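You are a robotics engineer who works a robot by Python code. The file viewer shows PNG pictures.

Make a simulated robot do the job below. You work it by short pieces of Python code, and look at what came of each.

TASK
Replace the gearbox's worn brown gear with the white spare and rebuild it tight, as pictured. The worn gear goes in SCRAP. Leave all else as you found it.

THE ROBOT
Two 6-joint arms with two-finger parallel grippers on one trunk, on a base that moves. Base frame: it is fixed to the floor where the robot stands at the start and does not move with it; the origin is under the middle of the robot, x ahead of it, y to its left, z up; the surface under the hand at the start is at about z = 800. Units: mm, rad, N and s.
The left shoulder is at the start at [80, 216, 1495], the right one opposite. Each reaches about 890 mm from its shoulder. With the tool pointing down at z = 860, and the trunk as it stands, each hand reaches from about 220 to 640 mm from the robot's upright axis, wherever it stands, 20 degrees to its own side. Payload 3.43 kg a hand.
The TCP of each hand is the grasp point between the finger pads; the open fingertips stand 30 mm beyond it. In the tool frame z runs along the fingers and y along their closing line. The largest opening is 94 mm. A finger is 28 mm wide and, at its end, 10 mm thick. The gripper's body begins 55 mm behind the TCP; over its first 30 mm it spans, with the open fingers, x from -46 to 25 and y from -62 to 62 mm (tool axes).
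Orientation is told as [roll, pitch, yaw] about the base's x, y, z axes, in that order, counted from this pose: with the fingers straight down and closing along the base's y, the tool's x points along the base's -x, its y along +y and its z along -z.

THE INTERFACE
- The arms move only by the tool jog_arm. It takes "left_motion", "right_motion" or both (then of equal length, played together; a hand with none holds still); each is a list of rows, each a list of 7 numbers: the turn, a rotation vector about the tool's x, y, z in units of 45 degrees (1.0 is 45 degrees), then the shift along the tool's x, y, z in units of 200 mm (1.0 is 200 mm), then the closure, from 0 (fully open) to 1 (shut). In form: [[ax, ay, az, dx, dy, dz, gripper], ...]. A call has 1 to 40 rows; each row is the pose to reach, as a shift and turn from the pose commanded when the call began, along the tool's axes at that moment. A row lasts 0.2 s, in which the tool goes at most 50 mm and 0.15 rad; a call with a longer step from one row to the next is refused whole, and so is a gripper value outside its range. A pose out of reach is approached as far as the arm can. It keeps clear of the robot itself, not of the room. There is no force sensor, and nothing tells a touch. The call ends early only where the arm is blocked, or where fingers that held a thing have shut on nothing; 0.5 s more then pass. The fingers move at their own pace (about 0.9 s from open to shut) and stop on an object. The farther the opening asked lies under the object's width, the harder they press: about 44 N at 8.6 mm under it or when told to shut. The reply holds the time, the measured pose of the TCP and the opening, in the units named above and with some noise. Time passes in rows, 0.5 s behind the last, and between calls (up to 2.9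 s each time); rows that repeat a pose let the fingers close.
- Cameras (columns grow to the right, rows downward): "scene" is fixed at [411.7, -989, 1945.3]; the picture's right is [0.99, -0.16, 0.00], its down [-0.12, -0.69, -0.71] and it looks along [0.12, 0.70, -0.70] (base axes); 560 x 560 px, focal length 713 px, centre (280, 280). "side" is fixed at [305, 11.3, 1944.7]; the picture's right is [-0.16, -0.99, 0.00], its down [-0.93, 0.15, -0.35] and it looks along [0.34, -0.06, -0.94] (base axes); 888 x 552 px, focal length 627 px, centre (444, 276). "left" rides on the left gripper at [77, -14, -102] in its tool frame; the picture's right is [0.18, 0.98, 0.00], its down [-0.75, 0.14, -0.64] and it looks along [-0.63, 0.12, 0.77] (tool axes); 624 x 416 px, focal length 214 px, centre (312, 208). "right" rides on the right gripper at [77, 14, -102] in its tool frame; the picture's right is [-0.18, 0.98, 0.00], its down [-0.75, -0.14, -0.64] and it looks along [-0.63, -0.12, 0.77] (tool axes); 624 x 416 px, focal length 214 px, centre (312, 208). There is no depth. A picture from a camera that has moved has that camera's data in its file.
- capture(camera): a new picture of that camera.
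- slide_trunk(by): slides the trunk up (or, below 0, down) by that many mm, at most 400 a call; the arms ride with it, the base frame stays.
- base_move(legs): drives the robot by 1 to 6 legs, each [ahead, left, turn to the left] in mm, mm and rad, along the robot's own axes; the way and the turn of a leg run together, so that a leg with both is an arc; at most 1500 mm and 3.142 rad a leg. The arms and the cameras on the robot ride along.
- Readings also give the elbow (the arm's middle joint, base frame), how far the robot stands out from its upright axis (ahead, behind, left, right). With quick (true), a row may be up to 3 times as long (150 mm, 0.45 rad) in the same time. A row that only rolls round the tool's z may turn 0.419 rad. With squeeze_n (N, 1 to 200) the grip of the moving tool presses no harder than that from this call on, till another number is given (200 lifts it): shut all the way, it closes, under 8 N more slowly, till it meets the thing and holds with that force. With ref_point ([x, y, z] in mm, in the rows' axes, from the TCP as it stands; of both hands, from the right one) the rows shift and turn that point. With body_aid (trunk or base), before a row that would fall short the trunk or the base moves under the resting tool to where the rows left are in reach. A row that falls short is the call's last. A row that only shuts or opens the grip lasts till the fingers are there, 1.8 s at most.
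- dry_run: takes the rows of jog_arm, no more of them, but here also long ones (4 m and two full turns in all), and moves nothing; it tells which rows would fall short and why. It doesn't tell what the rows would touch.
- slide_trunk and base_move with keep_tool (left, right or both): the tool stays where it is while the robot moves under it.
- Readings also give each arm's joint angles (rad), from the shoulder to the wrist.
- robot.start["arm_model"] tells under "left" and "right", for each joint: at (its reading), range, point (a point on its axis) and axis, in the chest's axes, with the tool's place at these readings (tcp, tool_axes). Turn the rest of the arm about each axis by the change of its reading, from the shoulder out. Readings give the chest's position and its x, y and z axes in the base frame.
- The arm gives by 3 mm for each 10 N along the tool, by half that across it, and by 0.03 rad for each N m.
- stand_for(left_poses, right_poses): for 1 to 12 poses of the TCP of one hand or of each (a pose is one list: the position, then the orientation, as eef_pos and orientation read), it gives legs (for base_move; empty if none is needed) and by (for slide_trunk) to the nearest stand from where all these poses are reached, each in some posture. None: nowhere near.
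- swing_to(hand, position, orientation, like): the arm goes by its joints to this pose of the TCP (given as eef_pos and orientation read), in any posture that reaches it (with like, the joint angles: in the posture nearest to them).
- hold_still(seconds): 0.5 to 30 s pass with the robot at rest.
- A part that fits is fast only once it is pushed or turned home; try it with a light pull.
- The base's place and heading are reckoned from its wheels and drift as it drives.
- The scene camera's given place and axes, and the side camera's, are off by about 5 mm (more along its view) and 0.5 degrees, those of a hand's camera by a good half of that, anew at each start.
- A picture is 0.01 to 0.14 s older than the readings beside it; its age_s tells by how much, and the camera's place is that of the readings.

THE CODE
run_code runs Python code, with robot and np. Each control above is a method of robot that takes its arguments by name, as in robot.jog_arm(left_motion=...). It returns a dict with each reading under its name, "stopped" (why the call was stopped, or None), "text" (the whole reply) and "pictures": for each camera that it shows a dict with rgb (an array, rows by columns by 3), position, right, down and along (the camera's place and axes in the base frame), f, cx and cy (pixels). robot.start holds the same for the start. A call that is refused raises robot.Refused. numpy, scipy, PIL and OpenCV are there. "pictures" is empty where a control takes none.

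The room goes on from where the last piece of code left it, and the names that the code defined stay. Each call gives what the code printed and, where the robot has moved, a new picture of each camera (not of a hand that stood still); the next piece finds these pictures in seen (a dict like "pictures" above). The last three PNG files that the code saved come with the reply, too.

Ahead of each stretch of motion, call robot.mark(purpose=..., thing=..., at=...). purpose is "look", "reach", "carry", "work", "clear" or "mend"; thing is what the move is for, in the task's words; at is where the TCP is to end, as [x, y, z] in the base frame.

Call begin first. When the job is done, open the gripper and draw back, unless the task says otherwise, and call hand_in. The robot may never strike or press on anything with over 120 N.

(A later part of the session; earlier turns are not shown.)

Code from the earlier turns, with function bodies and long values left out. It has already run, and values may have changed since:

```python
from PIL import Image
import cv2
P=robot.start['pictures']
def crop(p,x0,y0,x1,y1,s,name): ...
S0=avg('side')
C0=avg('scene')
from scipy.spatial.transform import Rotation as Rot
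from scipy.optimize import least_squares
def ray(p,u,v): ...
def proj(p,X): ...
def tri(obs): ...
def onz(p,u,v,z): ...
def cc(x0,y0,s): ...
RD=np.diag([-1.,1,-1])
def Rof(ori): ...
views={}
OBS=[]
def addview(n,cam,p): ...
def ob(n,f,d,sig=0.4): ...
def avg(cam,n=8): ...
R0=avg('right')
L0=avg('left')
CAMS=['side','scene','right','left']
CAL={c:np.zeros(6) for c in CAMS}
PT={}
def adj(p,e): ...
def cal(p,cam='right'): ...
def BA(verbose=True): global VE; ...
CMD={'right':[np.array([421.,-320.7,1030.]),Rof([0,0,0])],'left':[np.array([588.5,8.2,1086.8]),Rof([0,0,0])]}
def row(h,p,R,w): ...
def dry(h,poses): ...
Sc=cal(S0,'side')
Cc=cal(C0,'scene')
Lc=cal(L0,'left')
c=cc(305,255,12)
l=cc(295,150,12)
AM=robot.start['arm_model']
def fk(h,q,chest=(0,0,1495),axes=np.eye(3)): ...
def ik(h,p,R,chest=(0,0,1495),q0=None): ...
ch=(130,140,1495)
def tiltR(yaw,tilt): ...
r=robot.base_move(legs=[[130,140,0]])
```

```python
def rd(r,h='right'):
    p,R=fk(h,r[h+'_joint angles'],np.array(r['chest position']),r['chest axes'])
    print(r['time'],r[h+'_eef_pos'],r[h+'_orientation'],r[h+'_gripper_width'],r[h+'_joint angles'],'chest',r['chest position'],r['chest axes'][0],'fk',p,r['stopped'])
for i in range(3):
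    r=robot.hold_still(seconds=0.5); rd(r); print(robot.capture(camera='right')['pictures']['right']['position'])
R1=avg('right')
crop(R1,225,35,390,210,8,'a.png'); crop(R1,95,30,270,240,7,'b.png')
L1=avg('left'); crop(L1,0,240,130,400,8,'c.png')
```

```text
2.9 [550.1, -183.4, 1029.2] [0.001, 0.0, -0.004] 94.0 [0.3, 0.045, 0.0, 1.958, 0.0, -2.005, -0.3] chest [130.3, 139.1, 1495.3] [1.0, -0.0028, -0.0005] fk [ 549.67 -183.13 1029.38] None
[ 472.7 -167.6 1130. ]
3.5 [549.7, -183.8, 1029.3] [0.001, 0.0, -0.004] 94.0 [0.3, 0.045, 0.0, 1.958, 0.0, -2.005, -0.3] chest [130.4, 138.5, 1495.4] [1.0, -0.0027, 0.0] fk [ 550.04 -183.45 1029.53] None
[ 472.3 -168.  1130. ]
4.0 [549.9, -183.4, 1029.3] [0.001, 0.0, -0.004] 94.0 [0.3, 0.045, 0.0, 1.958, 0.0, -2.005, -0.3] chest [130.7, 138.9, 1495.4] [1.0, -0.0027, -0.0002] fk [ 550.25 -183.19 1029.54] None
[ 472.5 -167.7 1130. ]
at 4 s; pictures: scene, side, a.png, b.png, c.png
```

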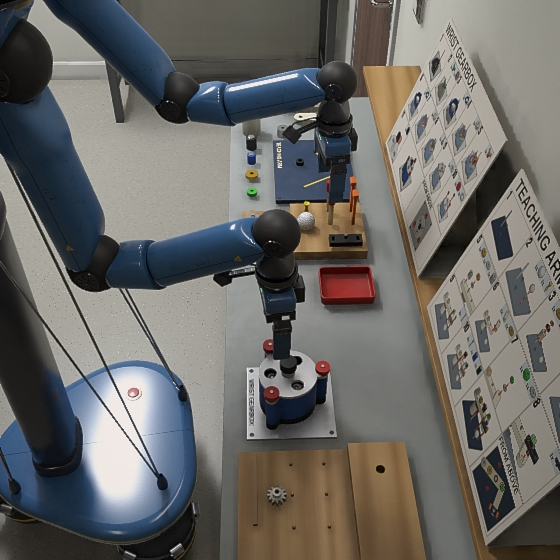

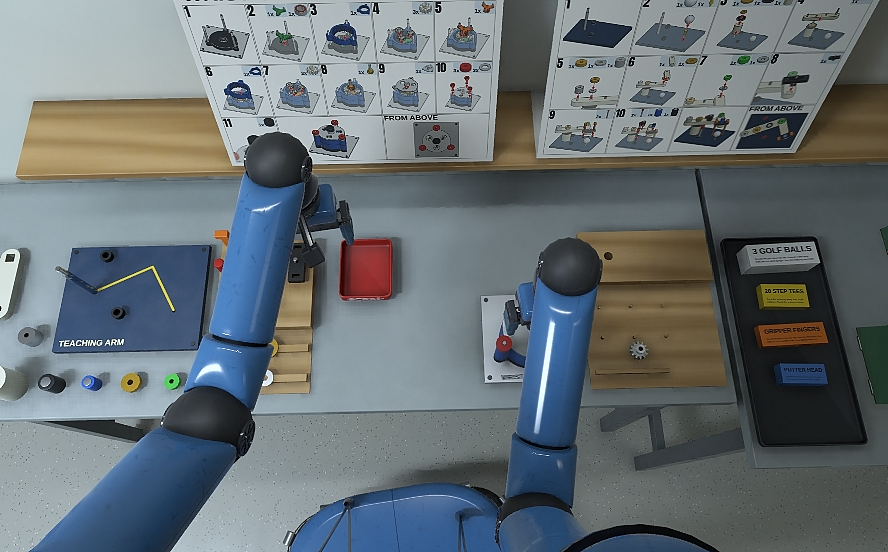

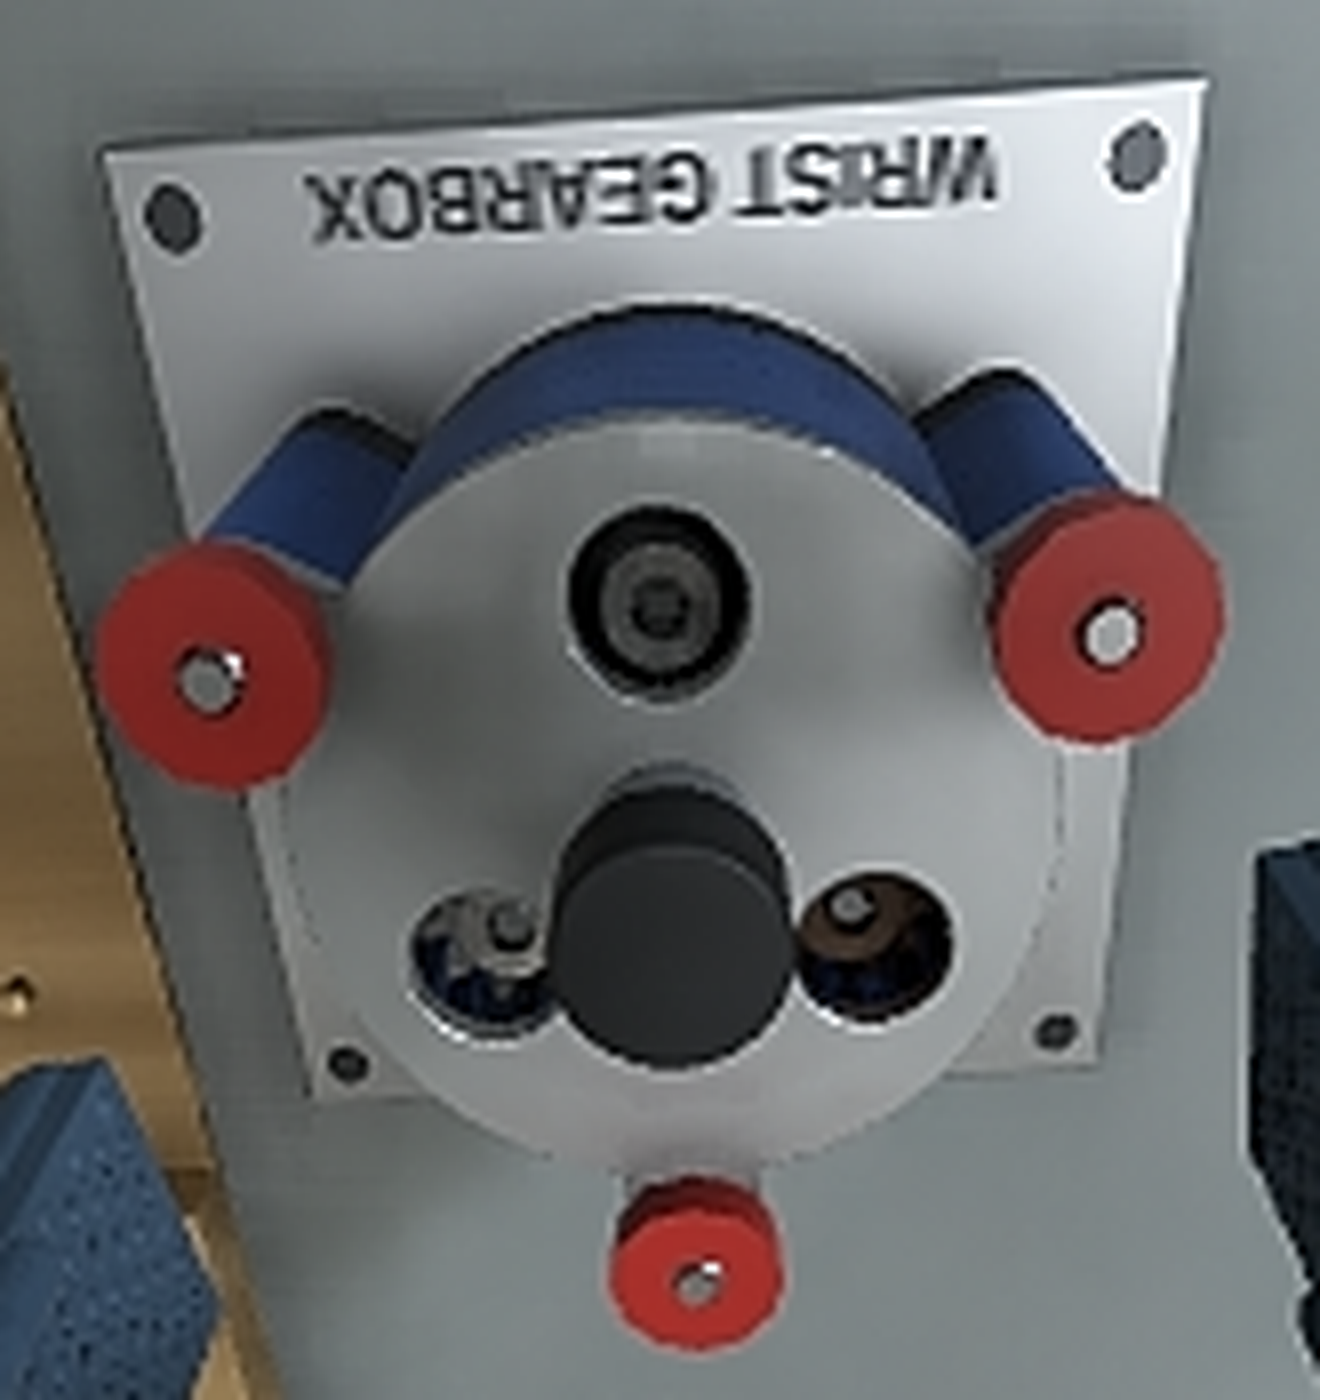

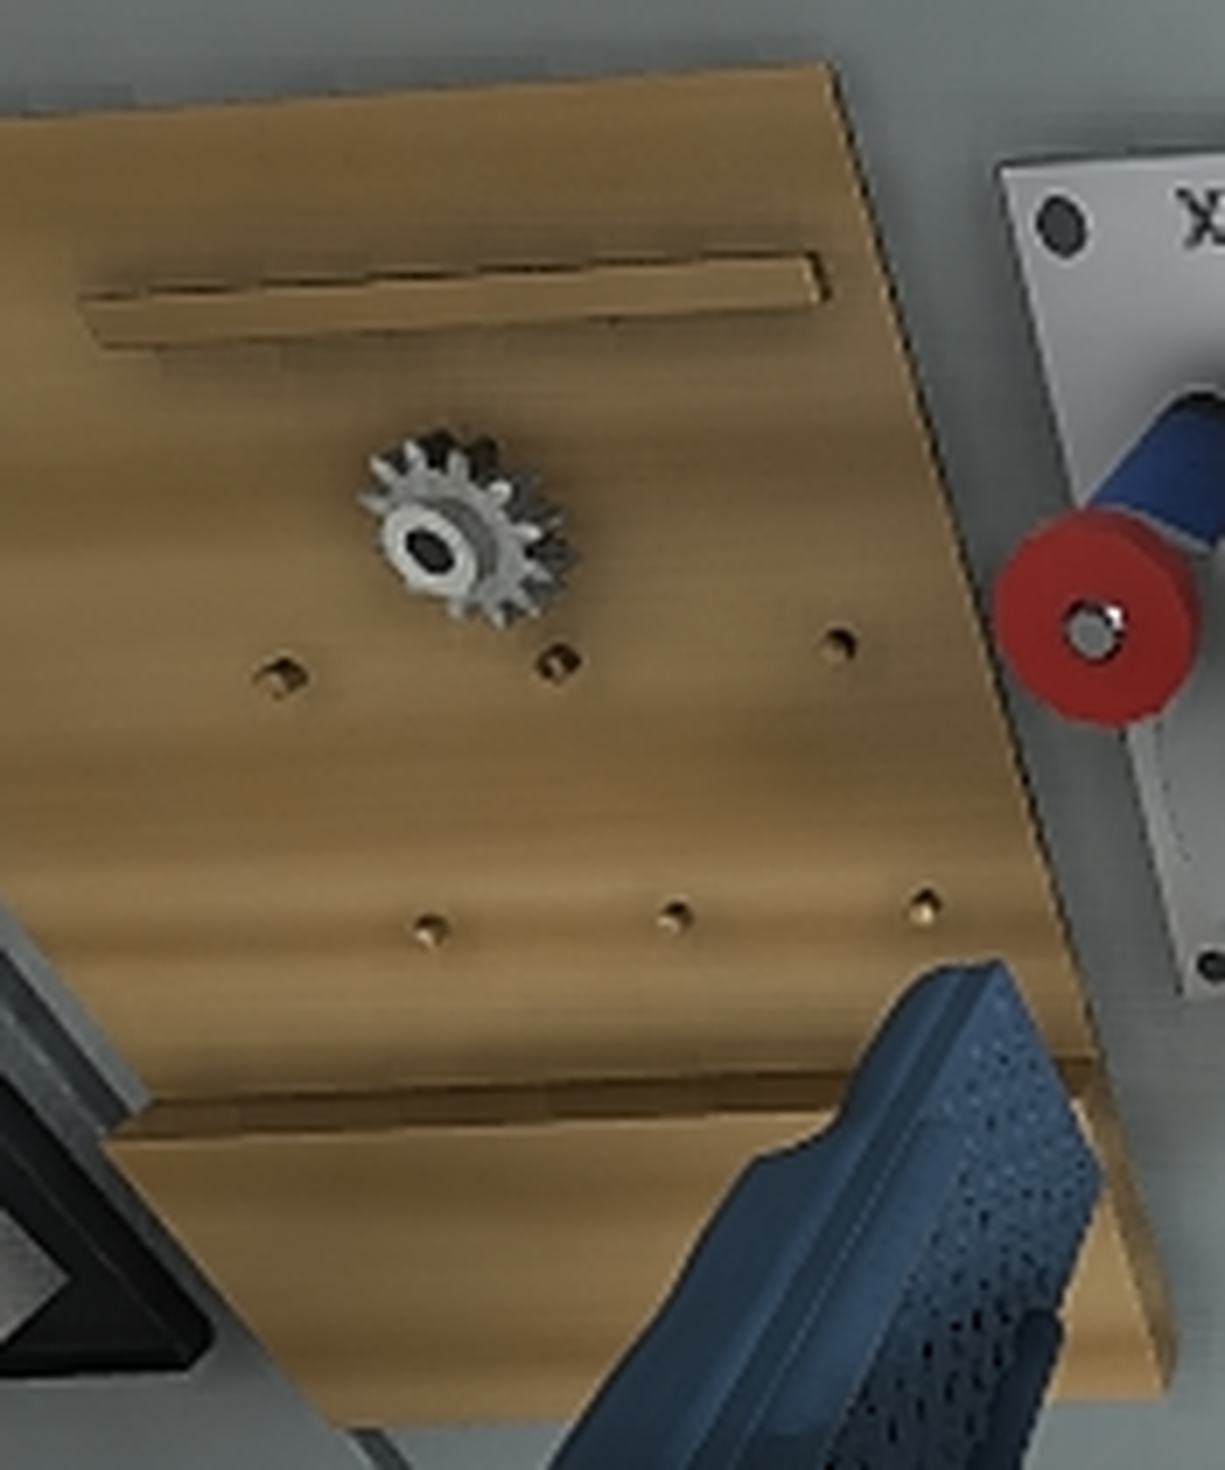

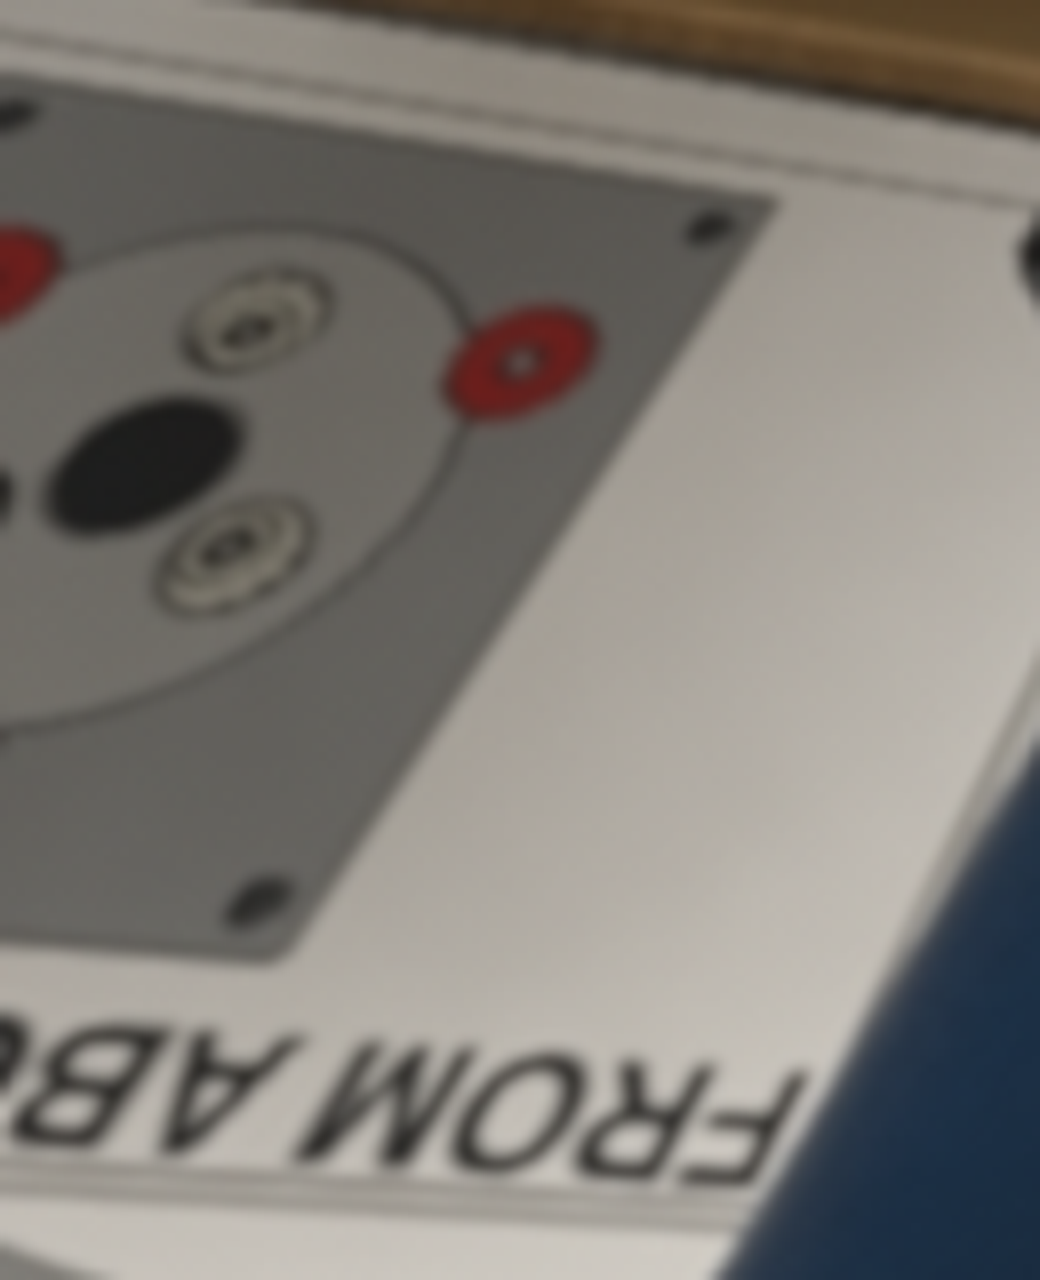

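```python
def ortho(M): U,_,V=np.linalg.svd(M); return U@V
MNT={h:(np.array([77.,14 if h=='right' else -14,-102]),ortho(np.array(AM[h]['tool_axes'])@np.stack([P[h]['right'],P[h]['down'],P[h]['along']],1))) for h in('left','right')}
def pose(r,h='right'):
    p,R=fk(h,r[h+'_joint angles'],np.array(r['chest position']),r['chest axes']); return p,ortho(R)
def campose(p,r,h='right'):
    q=dict(p);t,R=pose(r,h);q['given']=p['position'];q['position']=t+R@MNT[h][0];q['right'],q['down'],q['along']=(R@MNT[h][1]).T;q['tcp']=t;q['R']=R;q['w']=r[h+'_gripper_width'];return q
LAST=r
def snap(name=None,h='right',n=6):
    p=campose(avg(h,n),LAST,h)
    if name: addview(name,h,p)
    return p
addview('R0','right',campose(R0,robot.start));addview('L0','left',campose(L0,robot.start,'left'))
R1=snap('R1')
ob('R1',cc(225,35,8),dict(sNR=(173,219),sNL=(1138,156),sFR=(348,1064),sFL=(1056,1031),C=(208,684),B=(1112,635),A=(696,1284),K=(671,956),wN=(660,605),wB=(873,947)),0.3)
ob('R1',cc(95,30,7),dict(SP=(429,549),p1=(834,651),p2=(550,669),p3=(273,682),p4=(922,913),p5=(670,922),p6=(424,935),tNL=(828,64)),0.6)
LOOSE={'R0','L0'}
def BA(verbose=True,show=None):
    global VE
    names=sorted({k for _,k,_,_ in OBS if sum(1 for o in OBS if o[1]==k)>1})
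    hv=[n for n in views if views[n][0] in('left','right') and any(o[0]==n for o in OBS)]
    X0=[PT[k] if k in PT else tri([(views[n][1],uv) for n,kk,uv,_ in OBS if kk==k])[0] for k in names]
    x0=np.concatenate([np.concatenate([CAL[c] for c in CAMS]),np.zeros(6*len(hv)),np.ravel(X0),np.zeros(3)])
    G={n:[(names.index(k),uv,s) for nn,k,uv,s in OBS if nn==n and k in names] for n in views}
    G={n:(np.array([a[0] for a in g]),np.array([a[1] for a in g]),np.array([a[2] for a in g])) for n,g in G.items() if g}
    def unpack(x):
        return {c:x[6*i:6*i+6] for i,c in enumerate(CAMS)},{n:x[24+6*i:30+6*i] for i,n in enumerate(hv)},x[24+6*len(hv):-3].reshape(-1,3)
    def res(x,det=False):
        E,V,X=unpack(x);r=[];D={}
        Xo=X@Rot.from_euler('z',x[-1]).as_matrix().T+[x[-3],x[-2],0]
        for n,(ix,uv,s) in G.items():
            cam,p=views[n]; q=adj(p,E[cam])
            if n in V: q=adj(q,V[n])
            d=proj(q,(Xo if n in LOOSE or cam in('side','scene') else X)[ix])-uv; r.append((d/s[:,None]).ravel())
            if det: D[n]={names[i]:dd for i,dd in zip(ix,d)}
        if det: return D
        for c in CAMS:
            sg=np.array([5,5,8,.009,.009,.009])*(1 if c in('side','scene') else 0.55); r.append(E[c]/sg)
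        for n in hv: r.append(V[n]/np.array([.3,.3,.3,.0008,.0008,.0008]))
        r.append(x[-3:]/[3,3,.005])
        r.append(extra(E))
        return np.concatenate(r)
    o=least_squares(res,x0,x_scale='jac',loss='soft_l1',f_scale=2.5,max_nfev=30)
    E,VE,X=unpack(o.x); C=np.linalg.inv(o.jac.T@o.jac); sd=np.sqrt(np.diag(C)); Es,_,Xs=unpack(sd)
    CAL.update(E); PT.update(dict(zip(names,X)))
    if verbose:
        print('odo',o.x[-3:]*[1,1,1000])
        for c in CAMS: print(c,E[c][:3],np.degrees(E[c][3:]),'+-',Es[c][:3],np.degrees(Es[c][3:]))
        for k,a,b in zip(names,X,Xs):
            if show is None or k in show: print(k,a,b)
        D=res(o.x,True)
        for n in D: print(n,'rms',np.sqrt(np.mean(np.square(list(D[n].values())))).round(2),(VE[n]*[1,1,1,1e3,1e3,1e3] if n in VE else ''),{k:v.round(1).tolist() for k,v in D[n].items() if np.abs(v).max()>0.9})
extra=lambda E:np.zeros(0)
BA()
crop(R1,205,155,275,235,12,'a.png');crop(R1,365,130,435,210,12,'b.png')
```

```text
odo [ 1.6   2.22 -0.85]
side [-0.62  0.52 -2.79] [-0.04 -0.13  0.15] +- [3.51 3.58 4.89] [0.2  0.19 0.2 ]
scene [0.58 0.05 0.05] [-0.13  0.49  0.09] +- [4.17 4.34 6.15] [0.21 0.19 0.22]
right [2.02 0.28 1.1 ] [-0.19  0.05  0.15] +- [2.17 2.07 3.04] [0.19 0.17 0.18]
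left [-1.9  -0.94 -1.72] [ 0.21  0.15 -0.15] +- [2.2  2.05 3.07] [0.23 0.21 0.21]
A [ 633.4  -196.87  914.41] [2.69 2.4  3.49]
B [ 546.86 -129.26  914.49] [2.55 2.26 3.51]
C [ 531.72 -238.53  914.36] [2.57 2.48 3.38]
K [ 570.5  -188.27  929.92] [2.56 2.35 3.38]
SP [ 516.35 -384.72  828.3 ] [2.84 2.98 3.86]
bFL [ 659.66 -311.34  825.87] [2.98 2.81 3.96]
hole [ 703.55 -372.24  827.67] [3.12 3.02 4.  ]
p1 [ 551.62 -325.84  812.93] [2.84 2.83 4.  ]
p2 [ 543.63 -385.37  812.79] [2.88 3.   3.97]
p3 [ 535.45 -444.28  813.25] [2.94 3.18 3.95]
p4 [ 610.78 -334.44  812.8 ] [2.91 2.86 3.97]
p5 [ 602.47 -393.64  812.64] [2.94 3.03 3.96]
p6 [ 594.72 -452.61  812.44] [3.01 3.22 3.99]
sFL [ 659.6  -125.17  809.59] [3.12 2.43 4.72]
sFR [ 639.21 -273.09  809.5 ] [2.9  2.69 3.99]
sNL [ 511.9  -104.71  809.24] [2.67 2.39 4.1 ]
sNR [ 491.65 -252.85  809.03] [2.72 2.64 3.92]
tNL [ 462.66 -284.05  806.34] [2.77 2.75 4.02]
wB [ 590.53 -162.31  896.83] [2.68 2.35 3.79]
wN [ 538.   -183.67  896.8 ] [2.57 2.38 3.56]
wR [ 582.79 -218.48  896.05] [2.67 2.5  3.66]
S0 rms 0.14  {}
C0 rms 0.12  {}
R0 rms 0.19 [-0.    0.02 -0.03  0.04  0.06 -0.05] {}
L0 rms 0.24 [-0.02 -0.01 -0.01  0.09  0.07 -0.07] {}
R1 rms 0.13 [ 0.02 -0.02  0.04 -0.13 -0.04  0.11] {}
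at 4 s; pictures: a.png, b.png
```

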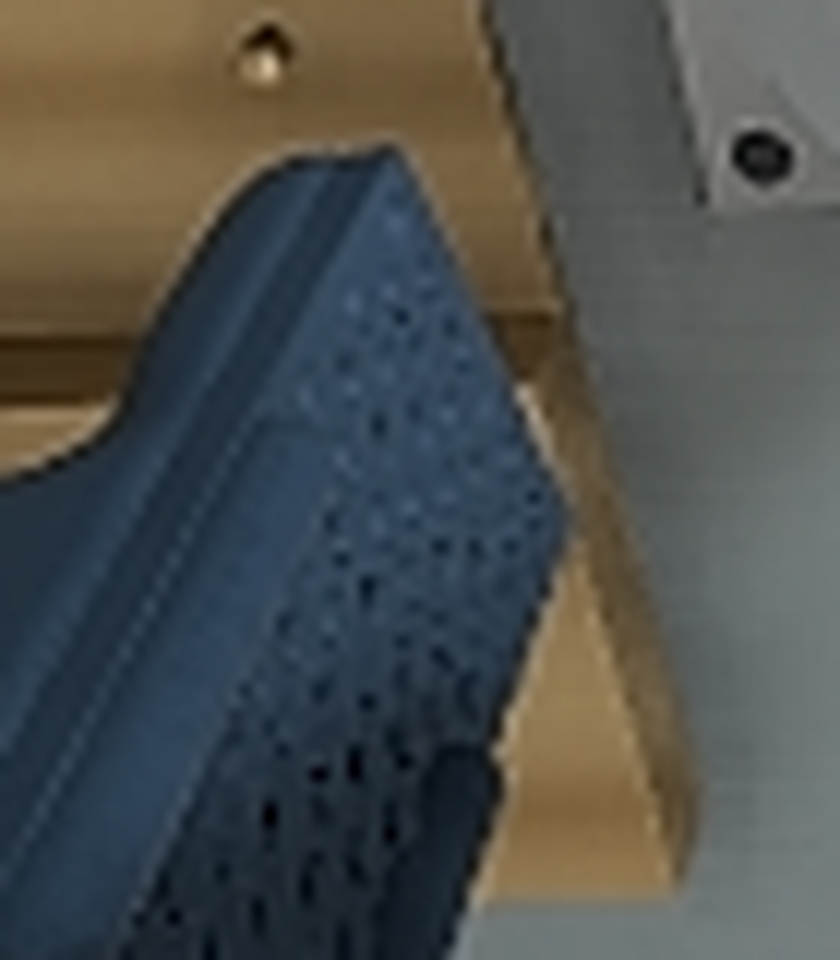

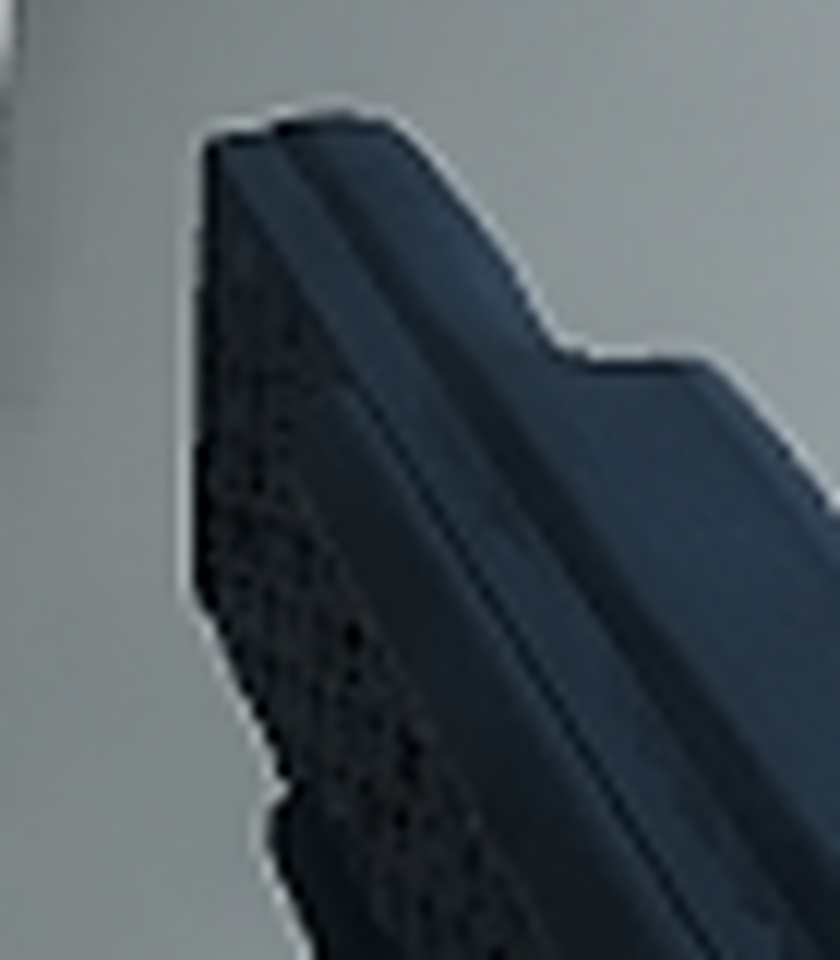

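```python
TC={'position':MNT['right'][0],'right':MNT['right'][1][:,0],'down':MNT['right'][1][:,1],'along':MNT['right'][1][:,2],'f':214.1,'cx':312.,'cy':208.}
a=cc(205,155,12);b=cc(365,130,12)
FUV=np.array([a(395,145),a(570,520),b(205,135),b(195,595)])
FX=np.array([[14,-47,30],[-14,-47,30],[14,47,30],[-14,47,30.]])
print(FUV);print(proj(TC,FX));print(proj(cal(TC),FX))
for uv,X in zip(FUV,FX):
    o,d=ray(cal(TC),*uv); print(o+d*(30-o[2])/d[2], o+d*(X[1]-o[1])/d[1])
```

```text
[[237.92 167.08]
 [252.5  198.33]
 [382.08 141.25]
 [381.25 179.58]]
[[242.12 166.54]
 [256.19 198.21]
 [380.8  142.61]
 [380.05 179.28]]
[[238.3  165.28]
 [252.96 197.24]
 [377.87 140.71]
 [377.47 177.8 ]]
[ 12.74 -47.82  30.  ] [ 13.55 -47.    28.31]
[-14.94 -47.73  30.  ] [-13.9  -47.    28.48]
[13.14 49.64 30.  ] [18.02 47.   19.76]
[-16.04  49.69  30.  ] [-8.74 47.   19.55]
at 4 s; pictures: none, as the robot has not moved
```

```python
def circ(c,r,n=72):
    t=np.linspace(0,2*np.pi,n);return np.asarray(c,float)+r*np.stack([np.cos(t),np.sin(t),0*t],1)
def over(p,box,s,curves=(),name=None,gam=1.0,dots=True):
    x0,y0,x1,y1=[int(round(v)) for v in box]
    a=p.get('rgbf',p['rgb']).astype(np.float32); a=(255*(a/255)**gam).round().astype(np.uint8)
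    im=np.array(Image.fromarray(a).crop((x0,y0,x1,y1)).resize(((x1-x0)*s,(y1-y0)*s),Image.BICUBIC))
    cols=[(0,255,0),(255,255,0),(0,255,255),(255,0,255)]
    for i,cv_ in enumerate(curves):
        uv=(proj(p,np.atleast_2d(cv_))-[x0,y0])*s-0.5
        for u,v in uv: cv2.circle(im,(int(round(u)),int(round(v))),1 if len(uv)>1 else 3,cols[i%4],-1)
    if name: Image.fromarray(im).save(name); print(name,'origin',x0,y0,'scale',s)
    return im
def around(p,X,hw,s,curves=(),name=None,gam=1.0):
    u,v=np.round(proj(p,X));return over(p,(u-hw,v-hw,u+hw,v+hw),s,curves,name,gam)
def at(k,z): return np.r_[PT[k][:2],z]
cs=[circ(at('K',930),15),circ(at('K',914),15),circ(at('K',896.8),12),circ(at('K',896.8),54)]
for k in 'ABC': cs+=[circ(at(k,911.5),13),circ(at(k,904.5),13),circ(at(k,898.4),7),circ(at(k,896.8),10)]
def calw(n): 
    cam,p=views[n];q=adj(p,CAL[cam]);
    if n in VE: q=adj(q,VE[n])
    return q
over(calw('R1'),(225,70,390,210),9,cs,'a.png',.7)
q=calw('C0');q['position']=q['position']-[1.44,1.74,0];over(q,(250,330,340,415),14,cs,'b.png',.7)
```

```text
a.png origin 225 70 scale 9
b.png origin 250 330 scale 14
at 4 s; pictures: a.png, b.png
```

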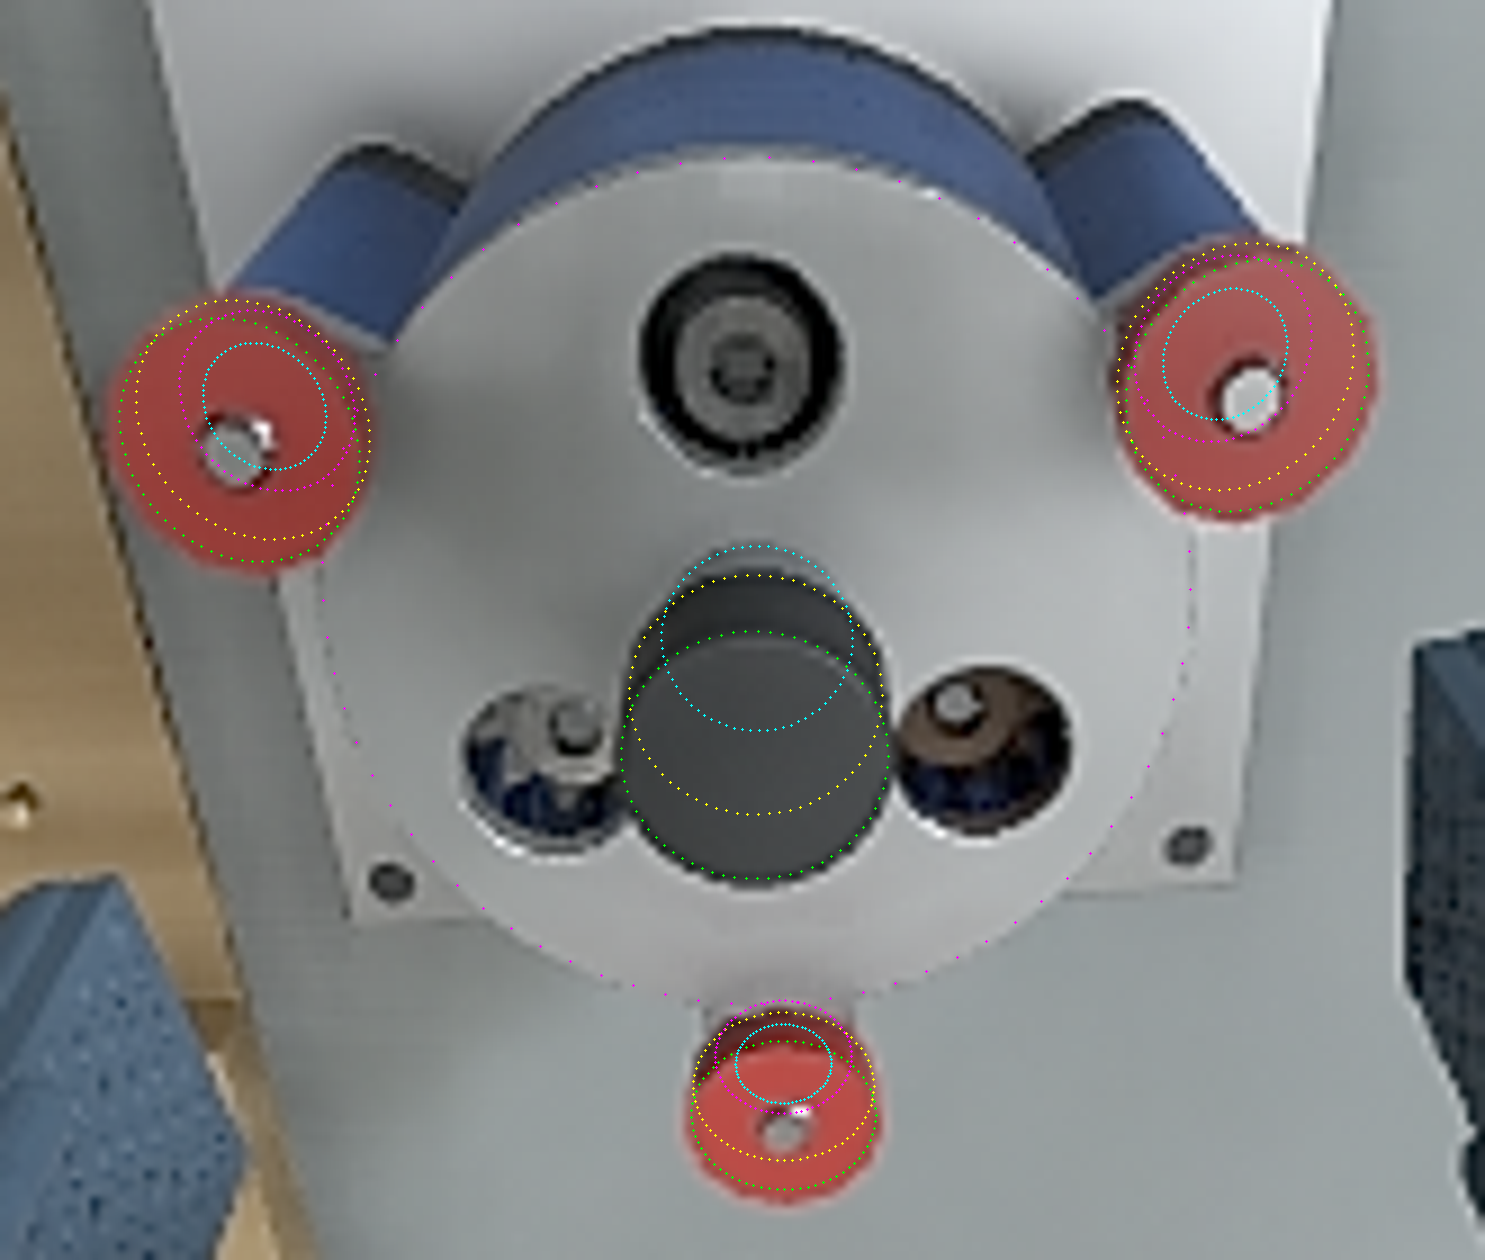

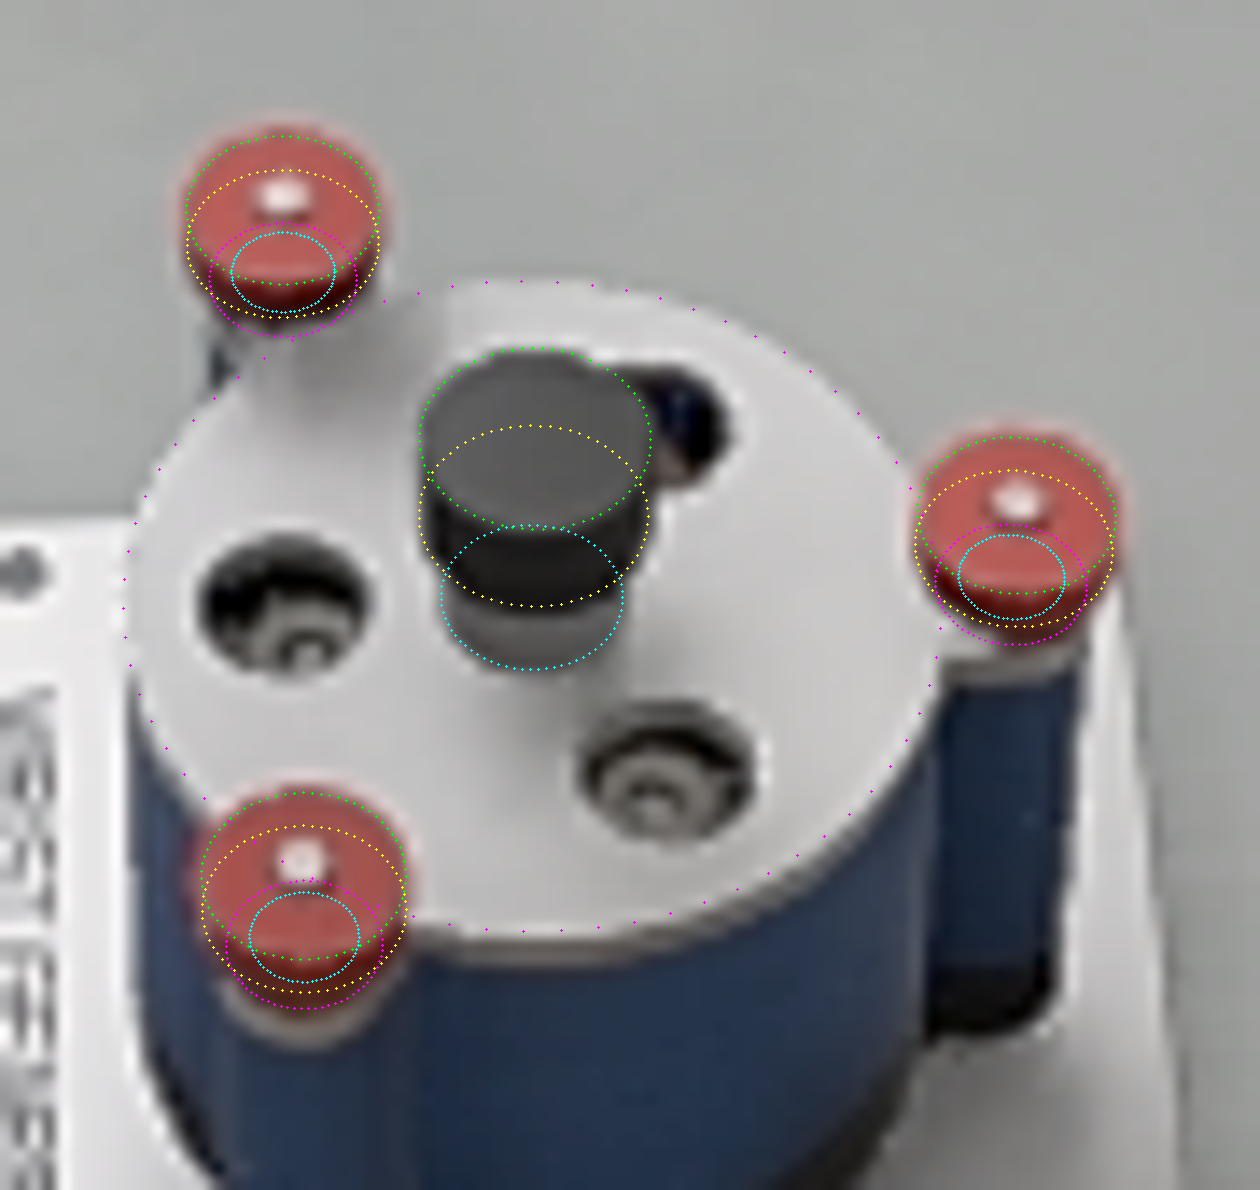

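```python
for h in('left','right'):
    p,R=pose(LAST,h);CMD[h]=[p,R]
ST={h:np.r_[CMD[h][0],-0.003,0,94.] for h in CMD}   # x,y,z,yaw,tilt,opening
LOG=[]
def Rst(s): return tiltR(s[3],s[4])
def full(h,wps):
    out=[ST[h].copy()]
    for w in wps:
        s=out[-1].copy()
        for k,v in w.items():
            if k=='p': s[:len(v)]=v
            else: s['x y z yaw tilt w'.split().index(k)]=v
        out.append(s)
    return np.array(out)
def plan(h,wps,v=40,wr=0.14,blend=25,n=None,ease=True):
    W=full(h,wps)
    ln=lambda d:max(np.linalg.norm(d[:3])/v,np.hypot(d[3],d[4])/wr,1e-6)
    Q=[W[0]]
    for i in range(1,len(W)-1):
        a,b=W[i-1]-W[i],W[i+1]-W[i]
        A=W[i]+a*min(.5,blend/max(np.linalg.norm(a[:3]),1e-6));B=W[i]+b*min(.5,blend/max(np.linalg.norm(b[:3]),1e-6))
        Q+=[(1-t)**2*A+2*t*(1-t)*W[i]+t*t*B for t in np.linspace(0,1,9)]
    Q=np.array(Q+[W[-1]]);L=np.r_[0,np.cumsum([ln(d) for d in np.diff(Q,axis=0)])]
    def prof(n):
        i=np.arange(n);s=np.minimum(1,np.minimum((i+1)/2.5,(n-i)/3.5)) if ease else np.ones(n);return s
    if n is None:
        n=1
        while prof(n).sum()<L[-1]: n+=1
    s=np.cumsum(prof(n));s=s/s[-1]*L[-1]
    return np.stack([np.interp(s,L,Q[:,j]) for j in range(6)],1)
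def run(right=None,left=None,dry=False,quiet=False,**kw):
    global LAST
    T={h:t for h,t in(('right',right),('left',left)) if t is not None}
    a={h+'_motion':[[float(x) for x in row(h,s[:3],Rst(s),s[5])] for s in t] for h,t in T.items()}
    if dry: print(robot.dry_run(**a)['text']);return
    r=robot.jog_arm(**a,**kw);LAST=r
    for h,t in T.items():
        ST[h]=np.array(t[-1],float);CMD[h]=[ST[h][:3].copy(),Rst(ST[h])]
        p,R=pose(r,h);LOG.append((h,ST[h].copy(),p,R,{k:v for k,v in r.items() if k!='pictures'}))
        if not quiet: print(h[0],'t',r['time'],'cmd',ST[h],'fk-cmd',p-ST[h][:3],'eef-cmd',np.array(r[h+'_eef_pos'])-ST[h][:3],'rot(mrad)',(1e3*Rot.from_matrix(R@CMD[h][1].T).as_rotvec()).round(1),'w',r[h+'_gripper_width'],'j7',r[h+'_joint angles'][6],'chest',r['chest position'])
    if r['stopped']: print('STOPPED',r['text']); raise RuntimeError('stopped')
    return r
def go(*wps,v=40,wr=.14,blend=25,ease=True,**kw): return run(plan('right',wps,v,wr,blend,ease=ease),**kw)
def grip(w,**kw):
    s=ST['right'].copy();s[5]=w;return run([s],**kw)
K=PT['K'].copy()
tl=plan('left',[dict(p=(620,380,1035),yaw=0)]);tr=plan('right',[dict(p=(K[0]-1,K[1]-1,972),yaw=0,w=50)],n=len(tl))
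run(tr,tl,dry=True)
robot.mark(purpose='reach',thing="gearbox's black knob",at=[569.5,-189,946])
r=run(tr,tl);print(r['text'])
R2=snap('R2');q=cal(R2)
over(q,(195,0,420,130),7,[PT[k] for k in ['sNL','sNR','A','B','C','K','wN','wB','wR']],'a.png',.8)
over(q,(195,100,420,230),7,[PT[k] for k in ['sFL','sFR','A','B','C','K','wN','wB','wR']],'b.png',.8)
```

```text
every row is in reach
r t 6.2 cmd [ 569.5  -189.27  972.      0.      0.     50.  ] fk-cmd [-0.67 -0.76  0.81] eef-cmd [ 0.3  -0.53  0.2 ] rot(mrad) [ 2.6 -0.8 -3.9] w 51.7 j7 -0.3 chest [129.2, 138.6, 1495.3]
l t 6.2 cmd [ 620.  380. 1035.    0.    0.   94.] fk-cmd [-1.5  -0.05 -1.54] eef-cmd [ 0.4 -0.3 -2.7] rot(mrad) [-0.2  1.9 -2.6] w 94.0 j7 -0.066 chest [129.2, 138.6, 1495.3]
time: 6.2
left_eef_pos: [620.4, 379.7, 1032.3]
left_orientation: [0.001, -0.001, -0.004]
left_gripper_width: 94.0
left_joint angles: [0.066, 0.188, 0.0, 1.791, 0.0, -1.981, -0.066]
left_elbow: [315.0, 363.3, 1146.5]
right_eef_pos: [569.8, -189.8, 972.2]
right_orientation: [0.004, -0.001, -0.005]
right_gripper_width: 51.7
right_joint angles: [0.302, 0.066, 0.0, 1.751, 0.003, -1.817, -0.3]
right_elbow: [266.5, -97.1, 1136.9]
left joints allow a turn about the tool's z of: [2.793, -2.967]
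right joints allow a turn about the tool's z of: [3.316, -2.618]
trunk travel left (down, up): [-826.0, 14.0]
robot x, y, heading: [128.8, 139.4, -0.002]
stands out: [536.0, 410.0, 377.0, 377.0]
chest position: [129.2, 138.6, 1495.3]
chest axes: [[1.0, -0.0027, -0.0002], [0.0027, 1.0, -0.0001], [0.0002, 0.0001, 1.0]]
a.png origin 195 0 scale 7
b.png origin 195 100 scale 7
at 6 s; pictures: scene, right, left, side, a.png, b.png
```

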